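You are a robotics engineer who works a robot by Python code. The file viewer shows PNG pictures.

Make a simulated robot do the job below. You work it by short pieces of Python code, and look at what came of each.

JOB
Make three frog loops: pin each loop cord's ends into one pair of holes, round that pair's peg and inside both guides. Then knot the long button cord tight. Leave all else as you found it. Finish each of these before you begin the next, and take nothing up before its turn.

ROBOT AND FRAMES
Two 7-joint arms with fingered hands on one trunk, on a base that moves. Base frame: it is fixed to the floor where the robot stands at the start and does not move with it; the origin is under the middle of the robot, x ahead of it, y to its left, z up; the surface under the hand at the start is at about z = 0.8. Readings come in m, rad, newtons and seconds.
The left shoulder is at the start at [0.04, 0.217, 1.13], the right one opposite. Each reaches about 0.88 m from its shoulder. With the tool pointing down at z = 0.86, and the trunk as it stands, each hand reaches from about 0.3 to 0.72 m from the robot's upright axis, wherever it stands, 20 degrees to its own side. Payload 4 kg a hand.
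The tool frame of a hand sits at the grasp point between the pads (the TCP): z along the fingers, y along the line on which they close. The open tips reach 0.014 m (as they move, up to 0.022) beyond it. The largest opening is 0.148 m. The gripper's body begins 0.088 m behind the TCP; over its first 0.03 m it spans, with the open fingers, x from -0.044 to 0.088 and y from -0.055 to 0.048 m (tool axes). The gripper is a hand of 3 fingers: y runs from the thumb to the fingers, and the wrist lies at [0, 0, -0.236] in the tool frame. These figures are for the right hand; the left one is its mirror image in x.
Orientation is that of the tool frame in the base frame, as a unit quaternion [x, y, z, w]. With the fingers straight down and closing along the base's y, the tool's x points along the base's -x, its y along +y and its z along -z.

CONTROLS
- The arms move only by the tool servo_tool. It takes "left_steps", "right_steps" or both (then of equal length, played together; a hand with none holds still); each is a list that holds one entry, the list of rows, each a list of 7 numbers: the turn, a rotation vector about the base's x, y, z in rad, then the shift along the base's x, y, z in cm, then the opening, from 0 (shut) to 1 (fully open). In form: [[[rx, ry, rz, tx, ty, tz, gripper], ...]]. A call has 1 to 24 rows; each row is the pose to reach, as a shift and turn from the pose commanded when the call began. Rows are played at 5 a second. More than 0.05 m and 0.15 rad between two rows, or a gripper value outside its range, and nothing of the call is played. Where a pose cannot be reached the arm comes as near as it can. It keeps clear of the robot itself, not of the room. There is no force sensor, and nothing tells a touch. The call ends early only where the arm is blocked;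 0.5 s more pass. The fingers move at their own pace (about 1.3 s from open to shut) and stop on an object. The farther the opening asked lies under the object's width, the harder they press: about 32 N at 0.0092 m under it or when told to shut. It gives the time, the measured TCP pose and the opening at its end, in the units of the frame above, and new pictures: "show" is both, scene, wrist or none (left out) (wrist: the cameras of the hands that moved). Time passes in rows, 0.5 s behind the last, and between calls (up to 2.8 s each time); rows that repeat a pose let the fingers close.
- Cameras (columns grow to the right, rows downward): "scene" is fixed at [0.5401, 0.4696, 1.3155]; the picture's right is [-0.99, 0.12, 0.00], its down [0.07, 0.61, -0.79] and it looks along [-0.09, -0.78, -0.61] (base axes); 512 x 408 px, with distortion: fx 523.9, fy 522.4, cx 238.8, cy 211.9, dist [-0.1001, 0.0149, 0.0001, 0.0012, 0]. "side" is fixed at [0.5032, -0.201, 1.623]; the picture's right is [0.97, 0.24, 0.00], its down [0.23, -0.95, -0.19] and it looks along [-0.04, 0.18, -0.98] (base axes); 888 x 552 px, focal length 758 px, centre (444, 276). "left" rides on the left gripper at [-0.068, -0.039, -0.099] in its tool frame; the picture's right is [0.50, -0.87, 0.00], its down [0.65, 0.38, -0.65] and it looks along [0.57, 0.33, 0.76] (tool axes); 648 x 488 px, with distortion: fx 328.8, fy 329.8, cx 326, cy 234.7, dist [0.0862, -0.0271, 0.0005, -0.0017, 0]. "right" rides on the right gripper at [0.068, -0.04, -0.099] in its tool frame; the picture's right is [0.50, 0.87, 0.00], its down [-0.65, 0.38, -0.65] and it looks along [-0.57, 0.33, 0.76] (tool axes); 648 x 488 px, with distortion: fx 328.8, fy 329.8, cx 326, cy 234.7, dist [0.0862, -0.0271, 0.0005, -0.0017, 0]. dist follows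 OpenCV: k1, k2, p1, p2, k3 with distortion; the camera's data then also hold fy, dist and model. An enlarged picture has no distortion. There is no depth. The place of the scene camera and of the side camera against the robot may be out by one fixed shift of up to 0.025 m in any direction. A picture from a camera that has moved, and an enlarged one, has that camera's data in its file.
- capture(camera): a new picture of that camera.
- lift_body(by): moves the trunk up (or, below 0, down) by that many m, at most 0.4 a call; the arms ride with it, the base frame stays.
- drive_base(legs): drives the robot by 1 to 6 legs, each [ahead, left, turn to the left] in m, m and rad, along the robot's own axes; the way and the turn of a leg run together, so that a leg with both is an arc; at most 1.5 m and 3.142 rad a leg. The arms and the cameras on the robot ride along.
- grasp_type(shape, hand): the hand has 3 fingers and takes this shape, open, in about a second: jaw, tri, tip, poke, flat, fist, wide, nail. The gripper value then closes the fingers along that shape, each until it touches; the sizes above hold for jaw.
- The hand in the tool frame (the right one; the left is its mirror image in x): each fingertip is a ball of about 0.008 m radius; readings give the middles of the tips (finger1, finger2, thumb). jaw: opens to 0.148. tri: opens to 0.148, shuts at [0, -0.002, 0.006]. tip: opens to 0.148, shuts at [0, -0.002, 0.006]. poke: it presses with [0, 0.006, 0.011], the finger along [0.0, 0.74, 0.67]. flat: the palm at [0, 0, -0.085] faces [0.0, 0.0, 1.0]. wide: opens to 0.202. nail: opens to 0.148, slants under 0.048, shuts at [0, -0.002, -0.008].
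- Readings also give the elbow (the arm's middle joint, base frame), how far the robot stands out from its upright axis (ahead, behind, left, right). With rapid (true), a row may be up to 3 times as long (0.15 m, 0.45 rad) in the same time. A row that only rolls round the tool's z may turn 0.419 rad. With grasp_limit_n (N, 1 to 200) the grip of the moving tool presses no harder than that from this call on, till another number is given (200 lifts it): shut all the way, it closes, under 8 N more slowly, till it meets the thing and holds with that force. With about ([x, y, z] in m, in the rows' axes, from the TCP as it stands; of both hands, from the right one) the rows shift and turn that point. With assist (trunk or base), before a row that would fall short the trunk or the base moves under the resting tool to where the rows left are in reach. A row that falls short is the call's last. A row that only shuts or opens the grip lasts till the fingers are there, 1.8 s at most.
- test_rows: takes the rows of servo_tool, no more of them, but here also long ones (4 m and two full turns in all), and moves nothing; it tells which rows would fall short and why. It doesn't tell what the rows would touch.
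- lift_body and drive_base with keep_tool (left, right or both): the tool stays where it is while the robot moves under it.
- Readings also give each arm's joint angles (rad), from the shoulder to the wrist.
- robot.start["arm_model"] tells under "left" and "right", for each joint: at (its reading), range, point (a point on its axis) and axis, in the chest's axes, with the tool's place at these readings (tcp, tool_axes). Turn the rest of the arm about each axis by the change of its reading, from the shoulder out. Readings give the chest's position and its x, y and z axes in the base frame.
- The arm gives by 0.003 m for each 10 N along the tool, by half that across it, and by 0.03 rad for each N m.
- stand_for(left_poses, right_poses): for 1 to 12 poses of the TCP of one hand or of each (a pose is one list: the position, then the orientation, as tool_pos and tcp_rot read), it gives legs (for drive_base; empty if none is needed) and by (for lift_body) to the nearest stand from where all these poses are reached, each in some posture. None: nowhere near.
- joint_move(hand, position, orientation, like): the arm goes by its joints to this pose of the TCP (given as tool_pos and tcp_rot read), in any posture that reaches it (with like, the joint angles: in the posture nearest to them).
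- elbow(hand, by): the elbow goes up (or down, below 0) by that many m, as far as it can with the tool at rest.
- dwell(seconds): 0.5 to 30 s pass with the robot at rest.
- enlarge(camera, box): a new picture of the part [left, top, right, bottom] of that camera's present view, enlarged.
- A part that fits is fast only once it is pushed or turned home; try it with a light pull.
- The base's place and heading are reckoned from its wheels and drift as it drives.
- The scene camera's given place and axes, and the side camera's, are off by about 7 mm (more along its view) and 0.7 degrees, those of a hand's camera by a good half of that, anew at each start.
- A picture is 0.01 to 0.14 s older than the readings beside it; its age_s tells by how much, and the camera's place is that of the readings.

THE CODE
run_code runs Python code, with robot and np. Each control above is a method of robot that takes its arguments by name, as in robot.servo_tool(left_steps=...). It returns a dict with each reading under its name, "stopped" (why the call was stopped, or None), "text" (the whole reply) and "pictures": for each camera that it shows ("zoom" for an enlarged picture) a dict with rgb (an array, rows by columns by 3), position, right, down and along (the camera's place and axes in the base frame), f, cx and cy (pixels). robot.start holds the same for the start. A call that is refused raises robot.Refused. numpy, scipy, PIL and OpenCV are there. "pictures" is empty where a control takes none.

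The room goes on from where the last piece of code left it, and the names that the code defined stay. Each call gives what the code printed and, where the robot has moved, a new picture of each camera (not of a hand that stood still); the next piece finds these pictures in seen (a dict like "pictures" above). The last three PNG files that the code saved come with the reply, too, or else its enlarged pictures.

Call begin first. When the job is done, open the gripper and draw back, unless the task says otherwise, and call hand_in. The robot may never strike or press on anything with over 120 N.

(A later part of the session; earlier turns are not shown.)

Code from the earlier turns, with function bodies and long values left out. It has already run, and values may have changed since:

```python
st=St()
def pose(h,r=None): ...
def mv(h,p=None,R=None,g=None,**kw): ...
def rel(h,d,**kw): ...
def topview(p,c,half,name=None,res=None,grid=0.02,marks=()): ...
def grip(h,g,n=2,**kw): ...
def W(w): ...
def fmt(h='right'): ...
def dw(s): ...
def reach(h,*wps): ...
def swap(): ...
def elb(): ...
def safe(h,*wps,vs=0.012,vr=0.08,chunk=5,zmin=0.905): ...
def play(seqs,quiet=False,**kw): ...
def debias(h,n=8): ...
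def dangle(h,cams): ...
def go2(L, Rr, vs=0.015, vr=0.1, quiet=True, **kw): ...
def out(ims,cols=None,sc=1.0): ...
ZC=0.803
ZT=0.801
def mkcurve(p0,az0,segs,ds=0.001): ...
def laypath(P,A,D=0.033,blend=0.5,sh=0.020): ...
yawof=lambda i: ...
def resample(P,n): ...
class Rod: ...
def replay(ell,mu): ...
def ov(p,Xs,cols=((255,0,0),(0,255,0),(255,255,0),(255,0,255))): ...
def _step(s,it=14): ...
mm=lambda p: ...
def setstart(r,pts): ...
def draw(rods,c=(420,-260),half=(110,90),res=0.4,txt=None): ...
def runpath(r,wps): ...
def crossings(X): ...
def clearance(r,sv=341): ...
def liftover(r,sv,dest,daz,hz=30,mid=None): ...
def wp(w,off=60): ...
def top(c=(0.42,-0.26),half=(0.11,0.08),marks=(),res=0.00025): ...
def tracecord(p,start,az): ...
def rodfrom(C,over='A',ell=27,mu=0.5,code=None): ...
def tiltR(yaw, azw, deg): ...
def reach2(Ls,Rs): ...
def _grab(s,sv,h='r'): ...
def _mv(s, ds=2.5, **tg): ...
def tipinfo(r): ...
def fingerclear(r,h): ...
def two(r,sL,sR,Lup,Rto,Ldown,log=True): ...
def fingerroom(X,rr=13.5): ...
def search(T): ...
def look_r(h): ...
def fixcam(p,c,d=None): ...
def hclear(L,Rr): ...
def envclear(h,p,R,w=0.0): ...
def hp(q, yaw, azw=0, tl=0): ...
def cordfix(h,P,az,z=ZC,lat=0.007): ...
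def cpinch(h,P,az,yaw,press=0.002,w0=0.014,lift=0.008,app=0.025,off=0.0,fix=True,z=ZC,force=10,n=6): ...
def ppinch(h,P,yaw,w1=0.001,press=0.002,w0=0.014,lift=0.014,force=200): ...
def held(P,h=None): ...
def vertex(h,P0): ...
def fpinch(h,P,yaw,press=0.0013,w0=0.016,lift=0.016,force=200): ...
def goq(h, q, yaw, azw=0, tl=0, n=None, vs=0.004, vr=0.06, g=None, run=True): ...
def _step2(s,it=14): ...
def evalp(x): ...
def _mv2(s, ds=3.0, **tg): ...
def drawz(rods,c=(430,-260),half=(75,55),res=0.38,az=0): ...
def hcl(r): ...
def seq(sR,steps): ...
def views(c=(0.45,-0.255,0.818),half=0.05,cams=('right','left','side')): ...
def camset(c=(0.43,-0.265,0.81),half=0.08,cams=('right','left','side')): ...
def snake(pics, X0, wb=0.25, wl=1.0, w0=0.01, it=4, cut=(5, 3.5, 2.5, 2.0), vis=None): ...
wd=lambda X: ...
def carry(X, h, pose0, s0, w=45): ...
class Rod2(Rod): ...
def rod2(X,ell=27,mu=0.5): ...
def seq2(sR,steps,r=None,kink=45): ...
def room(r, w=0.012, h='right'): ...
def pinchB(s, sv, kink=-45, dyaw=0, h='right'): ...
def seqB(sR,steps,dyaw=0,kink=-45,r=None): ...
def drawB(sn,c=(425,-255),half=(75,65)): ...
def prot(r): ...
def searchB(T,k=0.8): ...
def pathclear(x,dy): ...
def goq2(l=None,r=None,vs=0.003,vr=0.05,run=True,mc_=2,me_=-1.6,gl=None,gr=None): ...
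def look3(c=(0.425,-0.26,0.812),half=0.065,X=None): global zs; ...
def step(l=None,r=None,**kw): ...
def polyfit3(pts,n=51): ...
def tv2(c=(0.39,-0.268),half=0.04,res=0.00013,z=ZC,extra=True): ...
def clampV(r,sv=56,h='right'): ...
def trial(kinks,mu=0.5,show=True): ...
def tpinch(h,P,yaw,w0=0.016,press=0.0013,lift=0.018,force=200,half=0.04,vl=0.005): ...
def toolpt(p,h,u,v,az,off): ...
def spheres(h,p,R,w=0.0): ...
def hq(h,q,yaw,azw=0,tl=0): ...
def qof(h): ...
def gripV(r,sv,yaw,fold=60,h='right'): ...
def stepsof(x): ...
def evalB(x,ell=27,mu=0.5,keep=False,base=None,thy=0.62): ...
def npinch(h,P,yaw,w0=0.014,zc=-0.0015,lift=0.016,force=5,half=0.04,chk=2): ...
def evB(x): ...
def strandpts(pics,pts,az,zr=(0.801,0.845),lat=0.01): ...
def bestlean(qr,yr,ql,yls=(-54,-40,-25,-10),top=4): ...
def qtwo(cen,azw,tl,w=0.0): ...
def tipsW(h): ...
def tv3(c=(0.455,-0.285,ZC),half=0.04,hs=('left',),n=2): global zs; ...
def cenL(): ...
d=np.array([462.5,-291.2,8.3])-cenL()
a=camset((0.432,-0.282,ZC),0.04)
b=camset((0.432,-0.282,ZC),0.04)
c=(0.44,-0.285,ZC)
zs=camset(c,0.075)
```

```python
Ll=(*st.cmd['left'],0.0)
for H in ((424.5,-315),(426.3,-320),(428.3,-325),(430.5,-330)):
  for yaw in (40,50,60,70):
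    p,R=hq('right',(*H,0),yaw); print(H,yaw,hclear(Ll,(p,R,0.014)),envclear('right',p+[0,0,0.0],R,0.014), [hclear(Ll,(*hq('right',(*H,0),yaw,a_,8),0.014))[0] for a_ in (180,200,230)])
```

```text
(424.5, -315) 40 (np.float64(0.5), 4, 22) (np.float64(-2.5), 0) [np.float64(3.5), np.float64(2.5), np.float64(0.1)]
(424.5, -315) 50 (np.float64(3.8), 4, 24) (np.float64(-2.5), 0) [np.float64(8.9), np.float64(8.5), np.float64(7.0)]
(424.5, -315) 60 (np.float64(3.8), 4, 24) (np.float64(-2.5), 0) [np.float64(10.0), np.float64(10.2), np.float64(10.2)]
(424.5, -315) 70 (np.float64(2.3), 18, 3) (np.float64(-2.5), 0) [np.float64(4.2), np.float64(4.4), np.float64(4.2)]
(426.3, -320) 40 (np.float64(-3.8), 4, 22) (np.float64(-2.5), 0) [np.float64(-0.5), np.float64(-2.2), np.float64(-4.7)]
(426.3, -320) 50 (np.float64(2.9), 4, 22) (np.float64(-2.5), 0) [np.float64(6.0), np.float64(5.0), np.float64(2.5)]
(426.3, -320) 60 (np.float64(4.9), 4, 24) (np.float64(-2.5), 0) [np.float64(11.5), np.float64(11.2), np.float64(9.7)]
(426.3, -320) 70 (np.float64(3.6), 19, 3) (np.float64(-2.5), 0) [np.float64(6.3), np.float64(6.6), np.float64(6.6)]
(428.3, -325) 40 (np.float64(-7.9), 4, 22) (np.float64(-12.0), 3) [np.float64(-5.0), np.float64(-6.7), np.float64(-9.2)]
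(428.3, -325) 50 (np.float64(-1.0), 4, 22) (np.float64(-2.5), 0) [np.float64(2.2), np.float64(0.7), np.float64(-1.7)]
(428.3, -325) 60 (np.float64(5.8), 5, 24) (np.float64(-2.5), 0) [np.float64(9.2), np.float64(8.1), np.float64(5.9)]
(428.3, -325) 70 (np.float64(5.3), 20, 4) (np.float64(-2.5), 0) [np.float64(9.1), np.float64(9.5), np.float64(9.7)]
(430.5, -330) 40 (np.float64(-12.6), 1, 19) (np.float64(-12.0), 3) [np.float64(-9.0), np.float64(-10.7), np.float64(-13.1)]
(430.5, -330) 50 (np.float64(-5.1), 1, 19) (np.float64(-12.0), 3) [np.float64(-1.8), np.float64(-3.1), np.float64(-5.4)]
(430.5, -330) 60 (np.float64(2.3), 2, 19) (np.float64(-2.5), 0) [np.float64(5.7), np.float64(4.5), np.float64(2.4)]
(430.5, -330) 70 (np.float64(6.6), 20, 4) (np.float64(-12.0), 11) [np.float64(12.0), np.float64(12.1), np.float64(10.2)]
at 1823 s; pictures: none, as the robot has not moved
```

```python
goq2(r=((385,-275,50),60,200,10),vs=0.008,vr=0.1,mc_=2)
grip('right',W(0.050),n=3)
goq2(r=((400,-281,32),30,0,0),vs=0.006,vr=0.1,mc_=2); print(fmt('right'),tipsW('right'))
c=(0.425,-0.282,ZC); tv3(c,0.05,hs=('right',),n=3)
```

```text
n 9 hand clear 16.4 (4, 3) env {'right': 45.1} every row is in reach
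{'right': [0.5, 0.4, 0.4]}
n 6 hand clear 8.7 (4, 3) env {'right': 29.5} every row is in reach
{'right': [-1.2, 2.0, 1.8]}
r [32.6 33.2 32.7] z [-6.4 -7.2 -6.9] w 49.9 [[ 366.3 -278.3   38.8]
 [ 414.7 -249.8   39.4]
 [ 415.8 -306.9   39.2]]
at 1832 s; pictures: scene, right, side, v158.png
```

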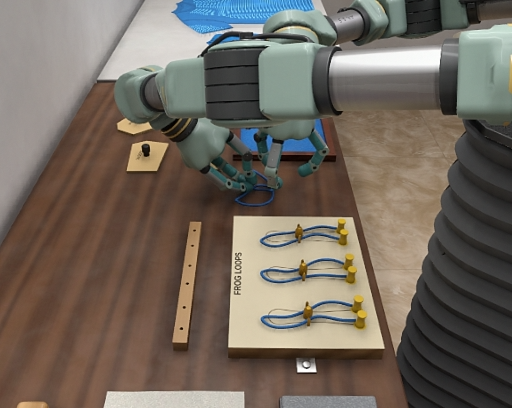

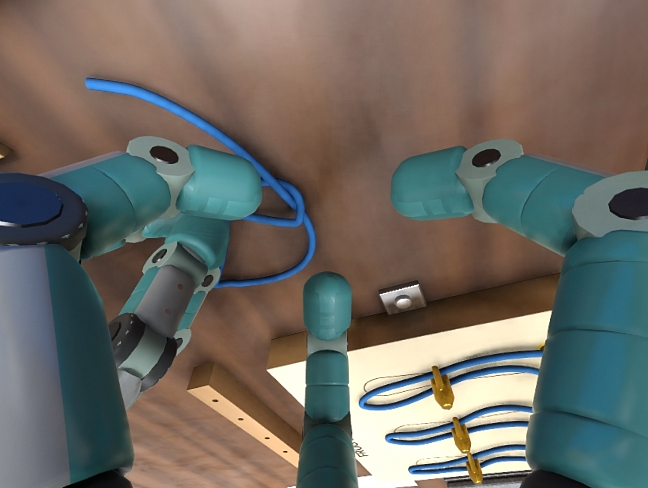

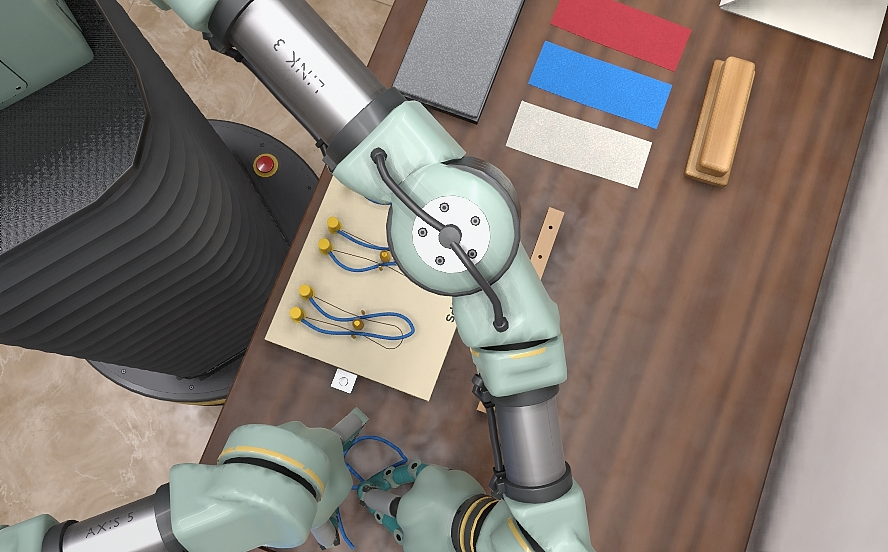

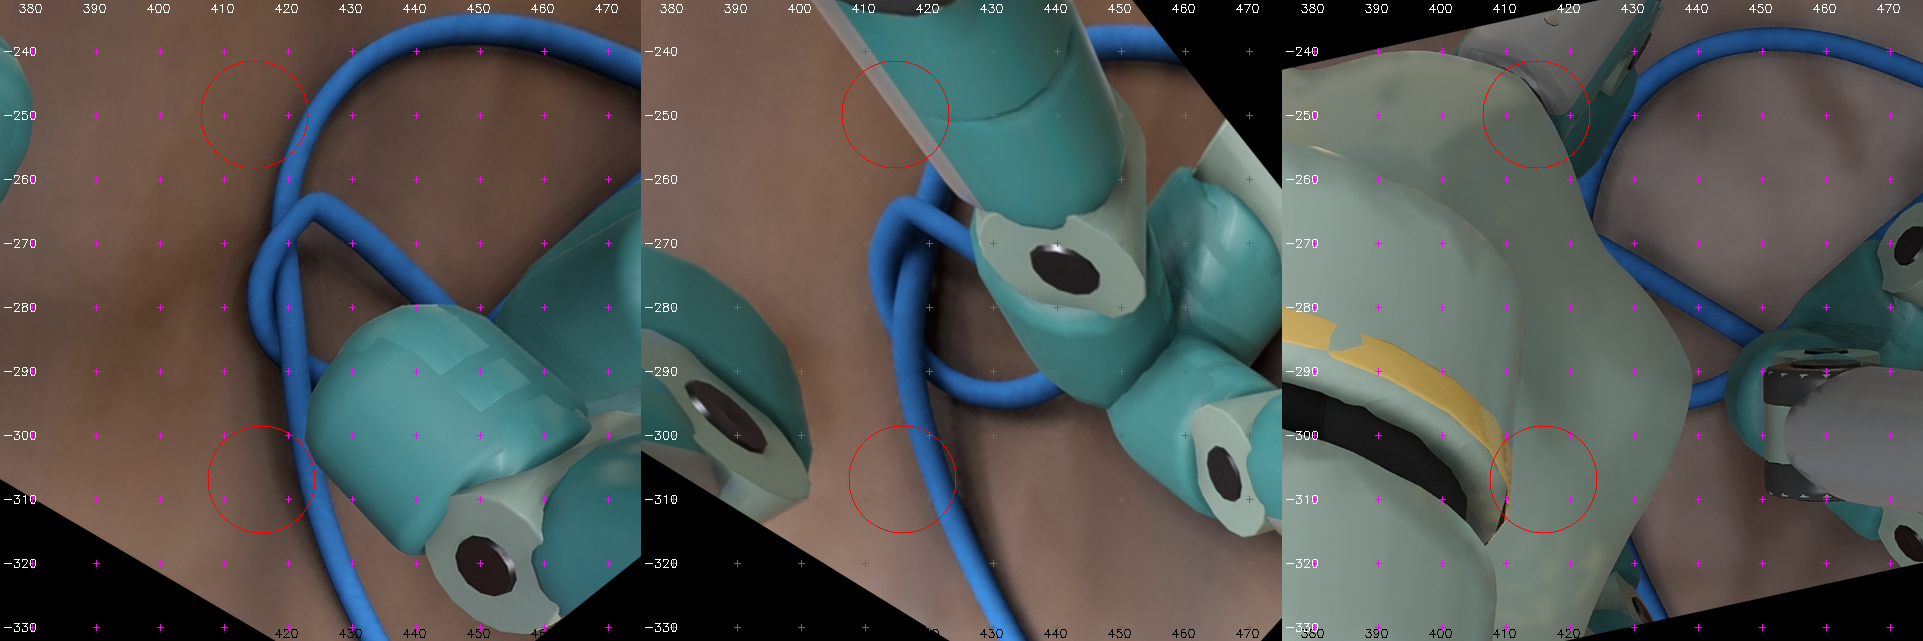

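```python
def cenR(): T=tipsW('right'); return (T[1]+T[2])/2
goq2(r=((406,-281,12),29,0,0),vs=0.004,mc_=0); print(tipsW('right'))
d=np.array([422.6,-279.8,17])-cenR(); rel('right',d/1000,vs=0.002,quiet=True); print(tipsW('right'))
d=np.array([422.6,-279.8,11.0])-cenR(); d[:2]*=0.5; rel('right',d/1000,vs=0.002,quiet=True); print(tipsW('right'),(pose('right')[0]-st.cmd['right'][0])*1000,qof('right'),cenL())
look3((0.43,-0.28,0.806),0.045)
```

```text
n 6 hand clear 17.4 (1, 1) env {'right': 9.5} every row is in reach
{'right': [0.9, 0.9, 2.4]}
[[ 374.3 -278.9   19.2]
 [ 423.2 -251.2   20.1]
 [ 423.4 -308.3   19.8]]
[[ 372.9 -279.2   15.1]
 [ 421.7 -251.5   15.9]
 [ 421.9 -308.6   15.6]]
[[ 373.3 -278.2    9.9]
 [ 421.7 -250.9   10.4]
 [ 422.4 -307.6   10.5]] [0.2   1.525 0.8  ] [ 405.7   -280.925    4.3  ] [ 460.45 -291.1     9.3 ]
scale 0.893
at 1839 s; pictures: scene, right, side, v159.png
```

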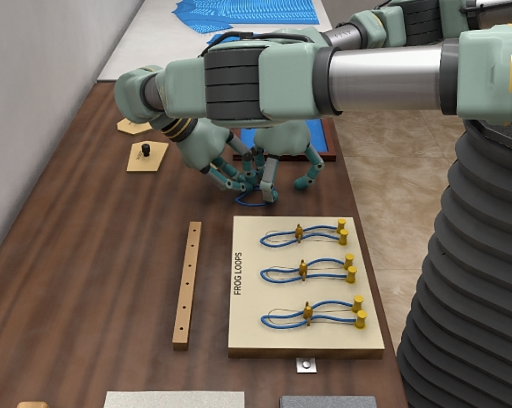

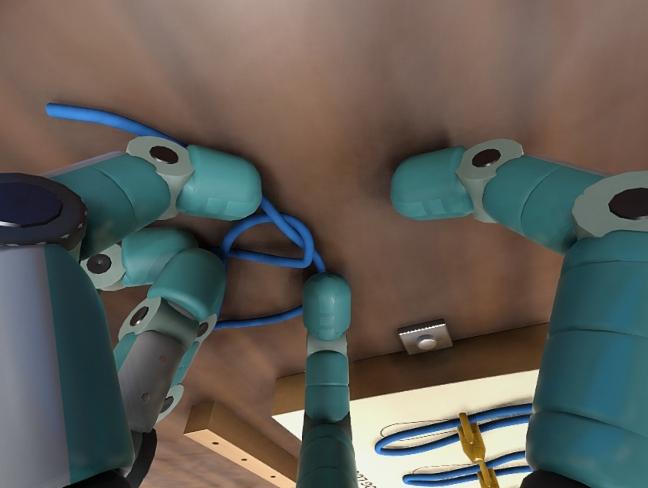

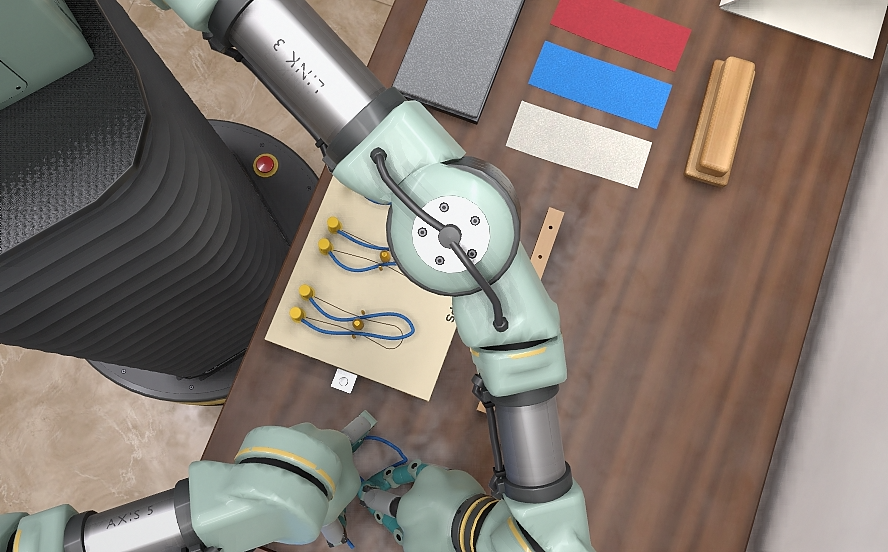

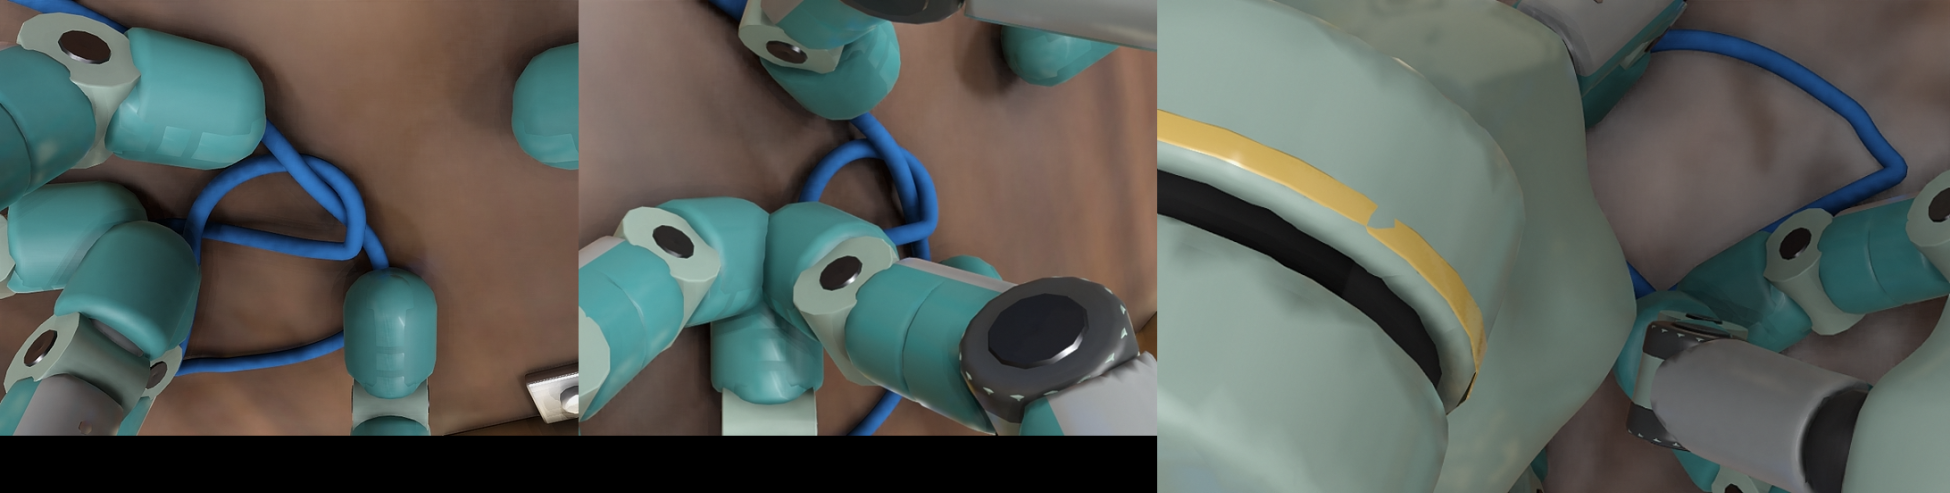

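```python
a=camset((0.44,-0.282,0.806),0.04,cams=('right','left'))
rel('left',[0.008,0.0,0.0005],vs=0.0015,quiet=True); print(cenL(),fmt('left'),(pose('left')[0]-st.cmd['left'][0])*1000)
b=camset((0.44,-0.282,0.806),0.04,cams=('right','left'))
out([p['rgb'] for p in a+b],cols=2)
```

```text
[ 468.15 -292.3     8.6 ] r [6.  6.9 4.2] z [7.6 7.2 7. ] w 0.3 [-0.6633 -0.7     0.9282]
at 1845 s; pictures: scene, left, side, v160.png
```

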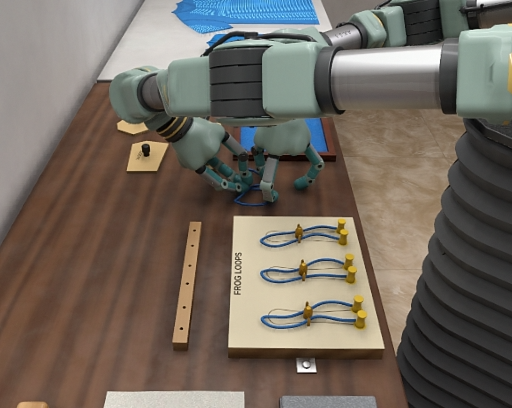

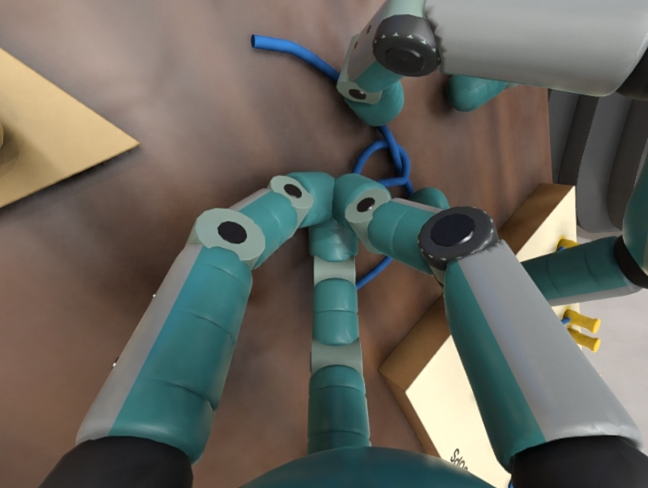

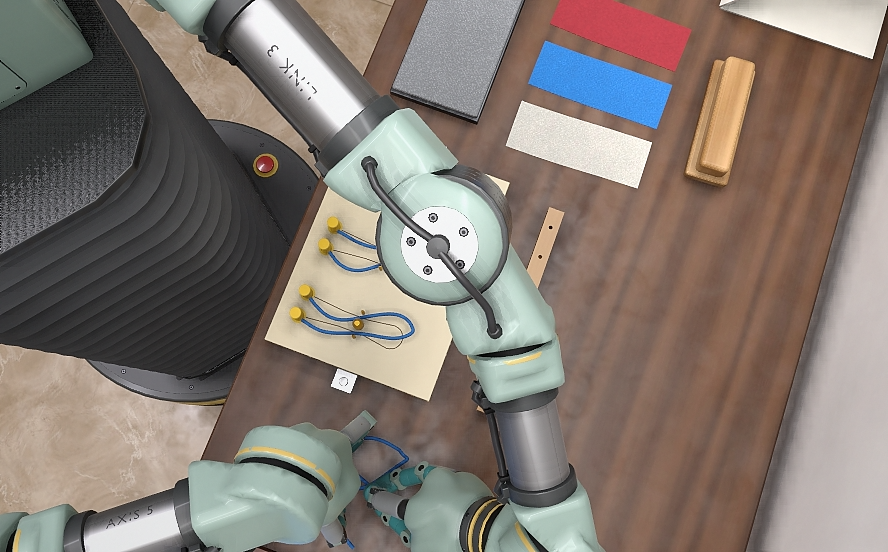

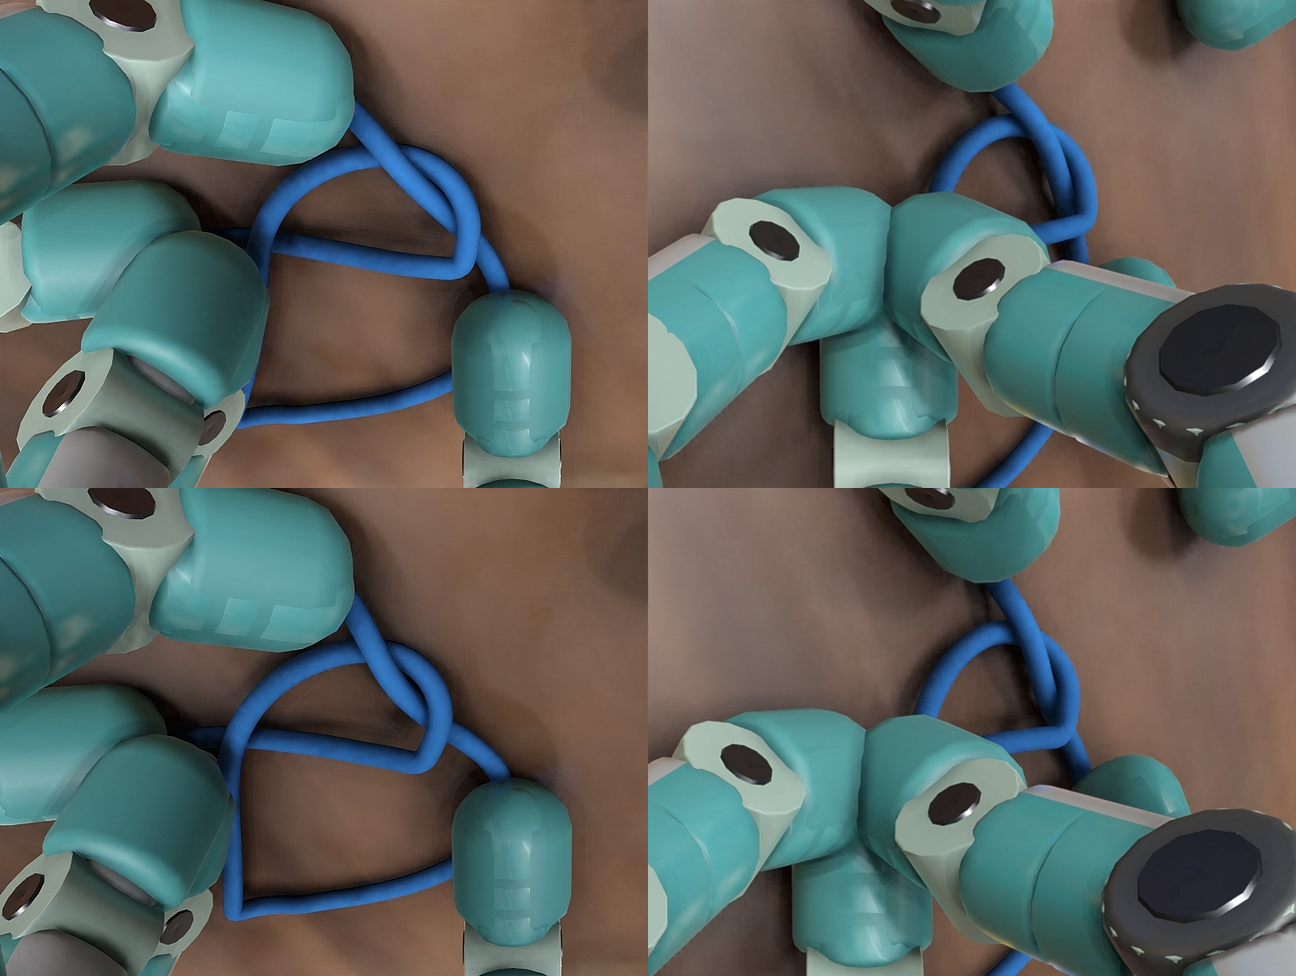

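```python
p,R=st.cmd['left']
for dx in (10,20,30,40,50):
    print(dx,reach('left',(p+[dx/1000,0,0],R)),'|',reach('left',(p+[dx/1000,dx/3000,0],R)))
ims=[]
for k in range(2):
    rel('left',[0.007,0.001,0.0],vs=0.0015,quiet=True); print(cenL(),(pose('left')[0]-st.cmd['left'][0])*1000)
    ims+=camset((0.447,-0.282,0.806),0.045,cams=('right','left'))
out([p['rgb'] for p in ims],cols=2)
```

```text
10 ok | ok
20 ok | ok
30 left row 1 (row 1: joint 7 at its end; short by 0.012 m and 0.0 rad; the last pose is in reach with the trunk moved by -0.05 m; with assist the robot  | left row 1 (row 1: joint 7 at its end; short by 0.007 m and 0.0 rad; the last pose is in reach with the trunk moved by -0.05 m; with assist the robot 
40 left row 1 (row 1: joint 7 at its end; short by 0.022 m and 0.0 rad; the last pose is in reach with the trunk moved by -0.1 m; with assist the robot l | left row 1 (row 1: joint 7 at its end; short by 0.018 m and 0.0 rad; the last pose is in reach with the trunk moved by -0.05 m; with assist the robot 
50 left row 1 (row 1: joint 7 at its end; short by 0.034 m and 0.0 rad; the last pose is in reach with the trunk moved by -0.15 m; with assist the robot  | left row 1 (row 1: joint 7 at its end; short by 0.027 m and 0.0 rad; the last pose is in reach with the trunk moved by -0.05 m; with assist the robot 
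[ 476.85 -292.1     8.  ] [ 1.0367 -1.5     0.3282]
[ 484.25 -289.4     7.9 ] [1.4367 0.2    0.2282]
at 1852 s; pictures: scene, left, side, v161.png
```

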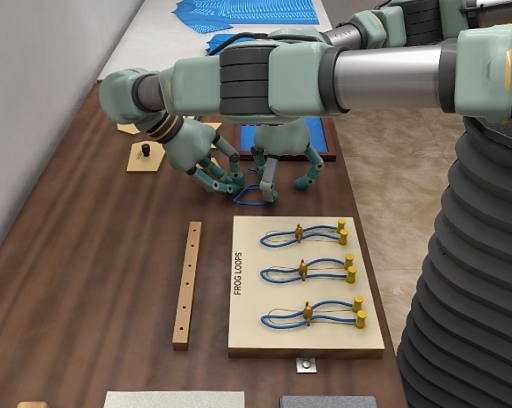

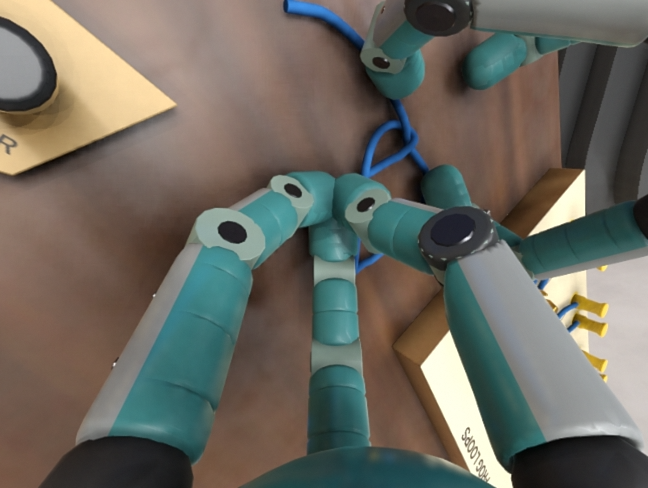

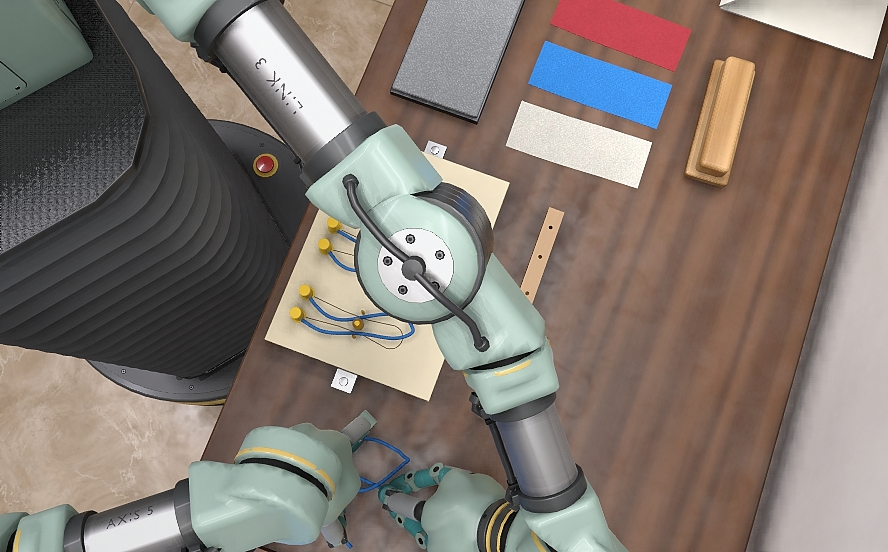

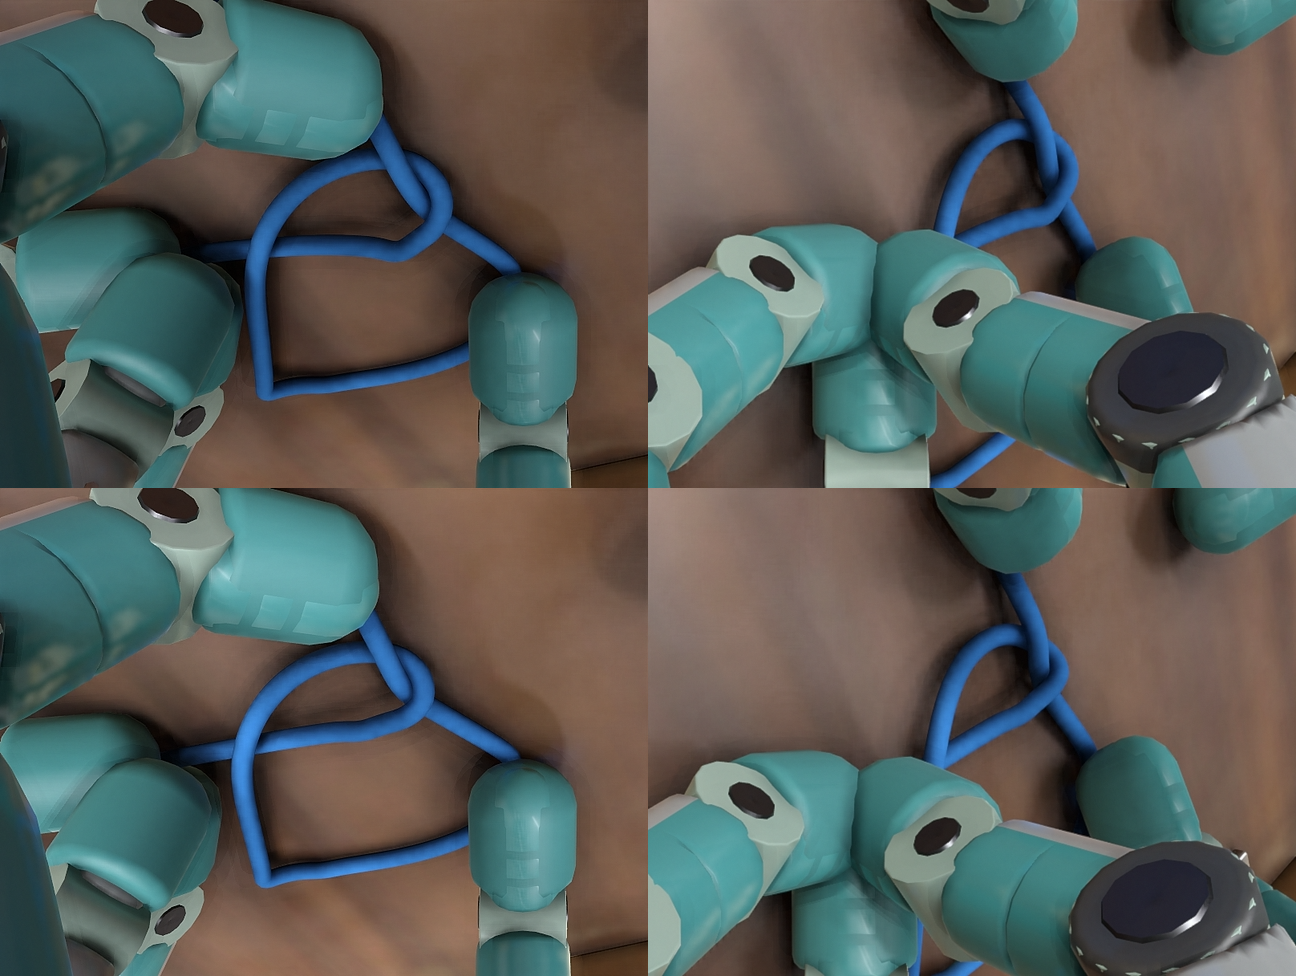

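```python
TM=np.mean(np.array(st.r['left_fingertips'])[:2],axis=0); print(TM)
def ptwo(cen,azw,tl,yaw=None):
    R=tiltR(azw-90 if yaw is None else yaw,azw,tl); return wd(cen)-R@TM,R
print(ptwo((483,-289.5,7.7),0,42)[0]-st.cmd['left'][0])
ws=[ptwo((493,-287,7.7),4,36),ptwo((503,-284.5,7.7),8,31),ptwo((513,-282,7.7),8,28),ptwo((523,-280,7.7),8,25)]
print(reach('left',*ws))
ims=[]
for w_ in ws[:2]:
    mv('left',*w_,vs=0.0015,vr=0.02,quiet=True); print(cenL(),(pose('left')[0]-st.cmd['left'][0])*1000)
    ims+=camset((0.455,-0.282,0.806),0.05,cams=('right','left','side'))
out([p['rgb'] for p in ims],cols=3)
```

```text
[0.0005 0.004  0.0074]
[0.0002 0.0001 0.    ]
ok
[ 492.25 -285.3     9.15] [-0.7054  1.7239  1.4327]
[ 502.55 -284.2     9.3 ] [-0.406   0.3478  1.5711]
scale 0.893
at 1861 s; pictures: scene, left, side, v162.png
```

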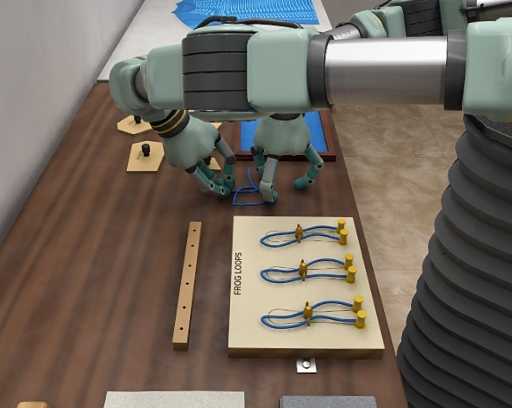

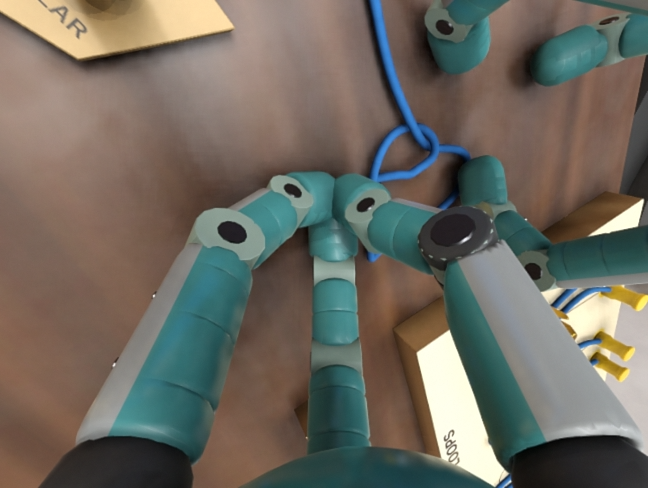

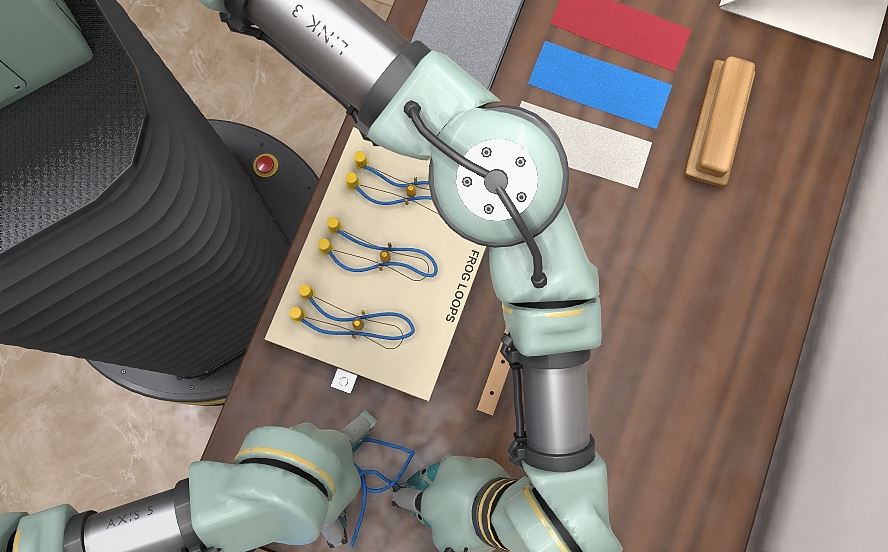

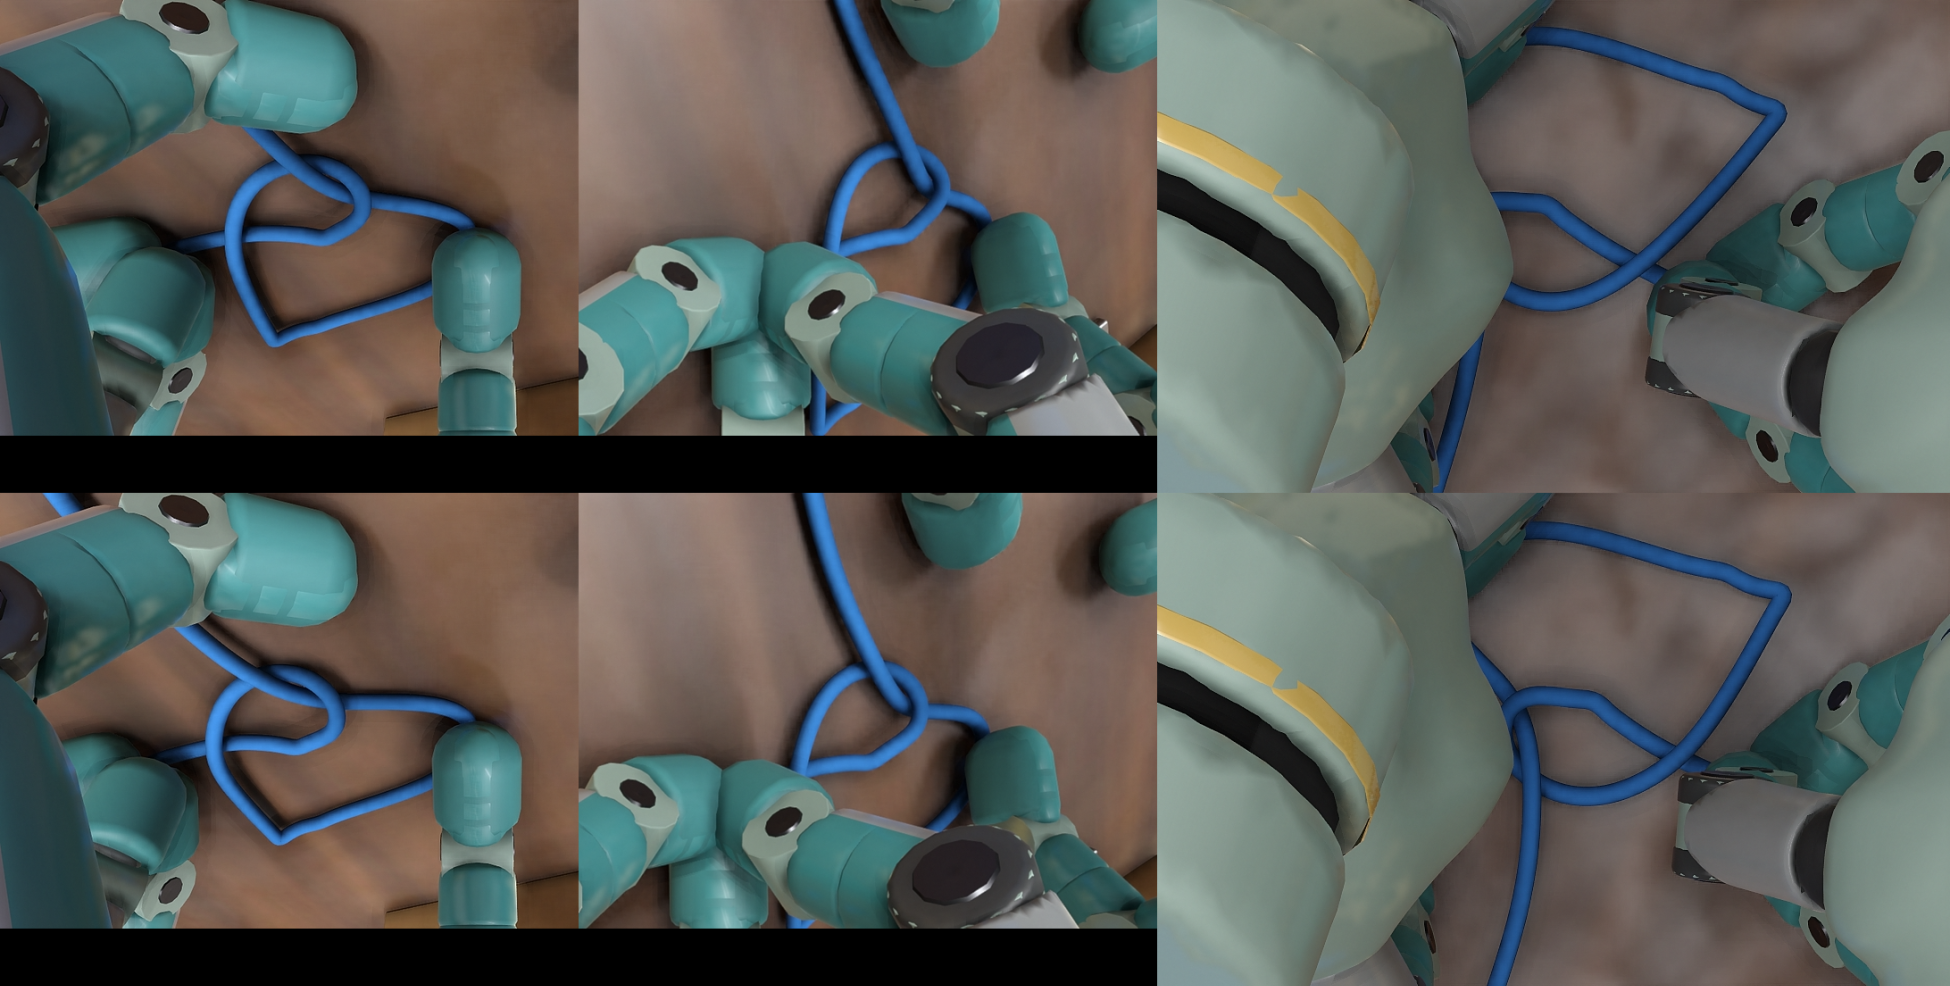

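```python
goq2(r=((405,-281,30),29,0,0),vs=0.004,mc_=0)
goq2(r=((385,-285,50),29,0,0),vs=0.008,mc_=0)
c=(0.46,-0.29,ZC); zs=camset(c,0.075)
out([topview(p,c,0.075,grid=0.01,res=0.075/320,marks=[(t[0]/1000,t[1]/1000,0.0085) for t in tipsW('left')[:2]]) for p in zs],cols=3)
```

```text
n 7 hand clear 41.3 (4, 24) env {'right': 5.5} every row is in reach
{'right': [-0.1, 1.2, -0.0]}
n 4 hand clear 51.1 (4, 4) env {'right': 32.5} every row is in reach
{'right': [-0.3, 0.5, -0.1]}
at 1867 s; pictures: scene, right, side, v163.png
```

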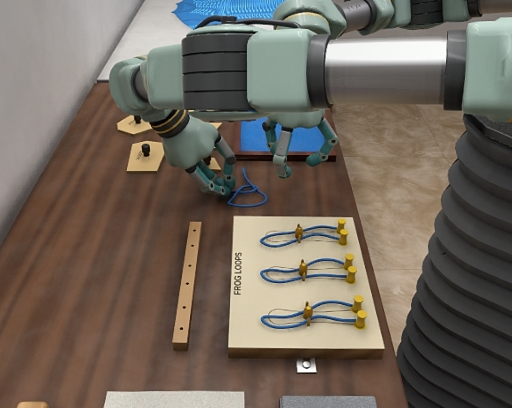

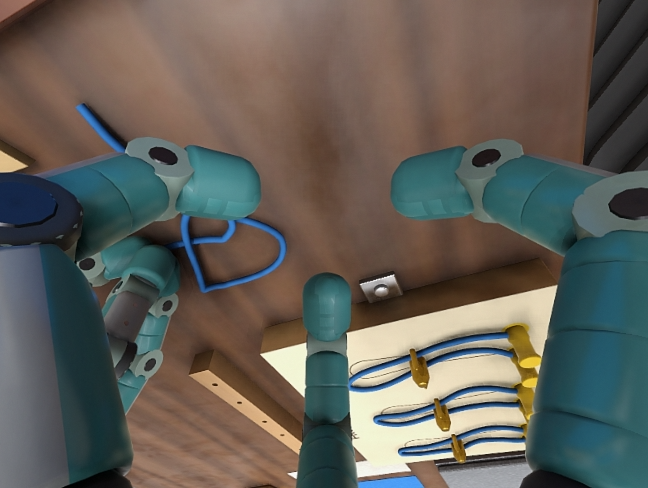

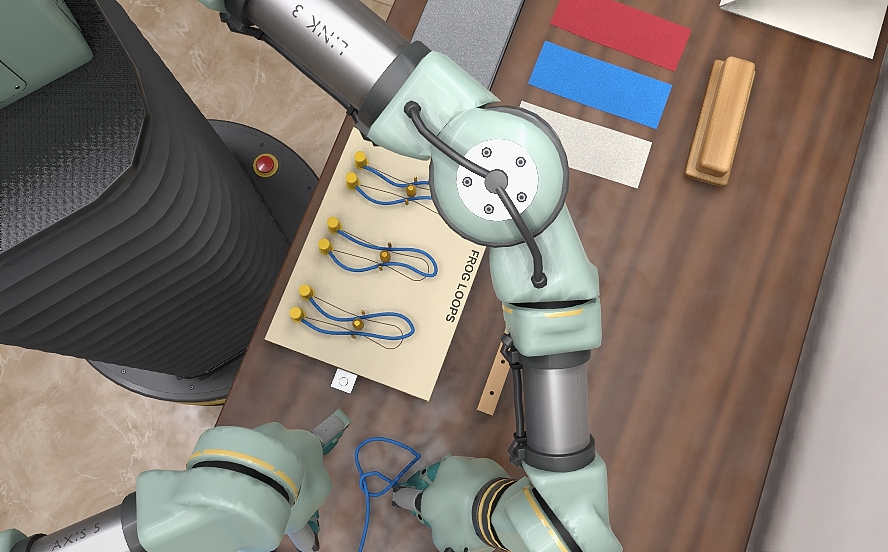

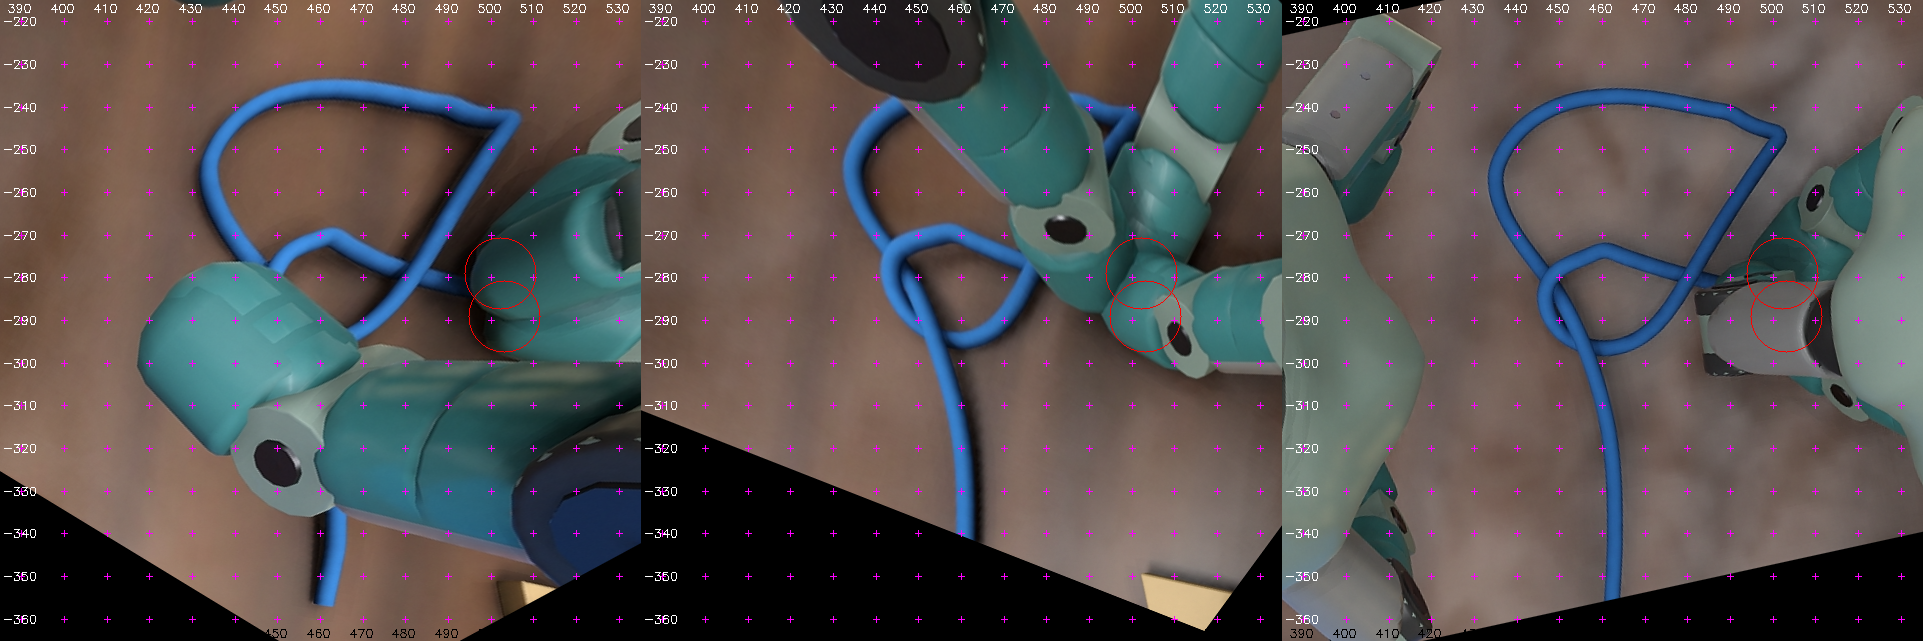

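```python
def envR(p,R,w,h='right'):
    c,r_=spheres(h,p,R,w); c=(c-[0,0,ZT])*1000; r_=r_*1000
    # tray rim: line (290,-355)-(485,-378), 28 high ; knob
    yr=-355+(np.clip(c[:,0],290,485)-290)*(-23/195); dh=np.hypot(np.maximum(c[:,1]-yr,0),np.maximum(c[:,0]-487,0))
    dt=np.hypot(dh,np.maximum(c[:,2]-28,0))-r_
    dk=np.hypot(np.maximum(np.hypot(c[:,0]-527,c[:,1]+378)-12,0),np.maximum(c[:,2]-34,0))-r_
    return round(dt.min(),1),round(dk.min(),1)
for laz,ltl in ((8,31),(8,40),(20,40),(25,44)):
  Lp=ptwo((503,-284.5,7.7),laz,ltl); print('left',laz,ltl,reach('left',Lp))
  for H in ((461.5,-322),(462,-328)):
    for yaw in (30,40,50):
      print('  ',H,yaw,[(hclear((*Lp,0),(*hq('right',(*H,0),yaw,190,t_),0.014))) for t_ in (0,8)],envR(*hq('right',(*H,0),yaw),0.014))
```

```text
left 8 31 ok
   (461.5, -322) 30 [(np.float64(-15.7), 4, 22), (np.float64(-12.6), 4, 21)] (np.float64(3.9), np.float64(15.4))
   (461.5, -322) 40 [(np.float64(-10.4), 4, 22), (np.float64(-4.7), 2, 19)] (np.float64(9.4), np.float64(10.0))
   (461.5, -322) 50 [(np.float64(-3.8), 4, 22), (np.float64(3.1), 2, 19)] (np.float64(16.7), np.float64(8.2))
   (462, -328) 30 [(np.float64(-16.4), 4, 21), (np.float64(-15.5), 3, 20)] (np.float64(-1.3), np.float64(14.1))
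   (462, -328) 40 [(np.float64(-11.8), 4, 21), (np.float64(-6.9), 3, 20)] (np.float64(4.0), np.float64(7.7))
   (462, -328) 50 [(np.float64(-5.5), 4, 22), (np.float64(1.1), 2, 19)] (np.float64(11.4), np.float64(4.6))
left 8 40 ok
   (461.5, -322) 30 [(np.float64(-11.6), 3, 21), (np.float64(-8.0), 2, 19)] (np.float64(3.9), np.float64(15.4))
   (461.5, -322) 40 [(np.float64(-3.7), 3, 21), (np.float64(-0.4), 2, 19)] (np.float64(9.4), np.float64(10.0))
   (461.5, -322) 50 [(np.float64(4.3), 4, 22), (np.float64(7.5), 2, 19)] (np.float64(16.7), np.float64(8.2))
   (462, -328) 30 [(np.float64(-15.6), 2, 20), (np.float64(-10.0), 3, 20)] (np.float64(-1.3), np.float64(14.1))
   (462, -328) 40 [(np.float64(-7.5), 2, 20), (np.float64(-2.0), 2, 20)] (np.float64(4.0), np.float64(7.7))
   (462, -328) 50 [(np.float64(1.3), 2, 20), (np.float64(5.8), 2, 19)] (np.float64(11.4), np.float64(4.6))
left 20 40 ok
   (461.5, -322) 30 [(np.float64(-10.3), 3, 21), (np.float64(-6.9), 2, 19)] (np.float64(3.9), np.float64(15.4))
   (461.5, -322) 40 [(np.float64(-2.5), 3, 21), (np.float64(0.9), 2, 19)] (np.float64(9.4), np.float64(10.0))
   (461.5, -322) 50 [(np.float64(4.9), 4, 22), (np.float64(8.7), 2, 19)] (np.float64(16.7), np.float64(8.2))
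   (462, -328) 30 [(np.float64(-13.8), 2, 20), (np.float64(-9.0), 3, 20)] (np.float64(-1.3), np.float64(14.1))
   (462, -328) 40 [(np.float64(-5.8), 2, 20), (np.float64(-1.2), 2, 19)] (np.float64(4.0), np.float64(7.7))
   (462, -328) 50 [(np.float64(2.7), 3, 21), (np.float64(6.7), 2, 19)] (np.float64(11.4), np.float64(4.6))
left 25 44 ok
   (461.5, -322) 30 [(np.float64(-8.5), 3, 21), (np.float64(-4.7), 2, 19)] (np.float64(3.9), np.float64(15.4))
   (461.5, -322) 40 [(np.float64(-0.3), 3, 21), (np.float64(3.1), 2, 19)] (np.float64(9.4), np.float64(10.0))
   (461.5, -322) 50 [(np.float64(7.9), 3, 21), (np.float64(11.0), 2, 19)] (np.float64(16.7), np.float64(8.2))
   (462, -328) 30 [(np.float64(-13.0), 2, 20), (np.float64(-7.2), 2, 20)] (np.float64(-1.3), np.float64(14.1))
   (462, -328) 40 [(np.float64(-4.3), 2, 20), (np.float64(1.0), 2, 20)] (np.float64(4.0), np.float64(7.7))
   (462, -328) 50 [(np.float64(4.6), 2, 20), (np.float64(9.0), 2, 19)] (np.float64(11.4), np.float64(4.6))
at 1870 s; pictures: scene, side
```

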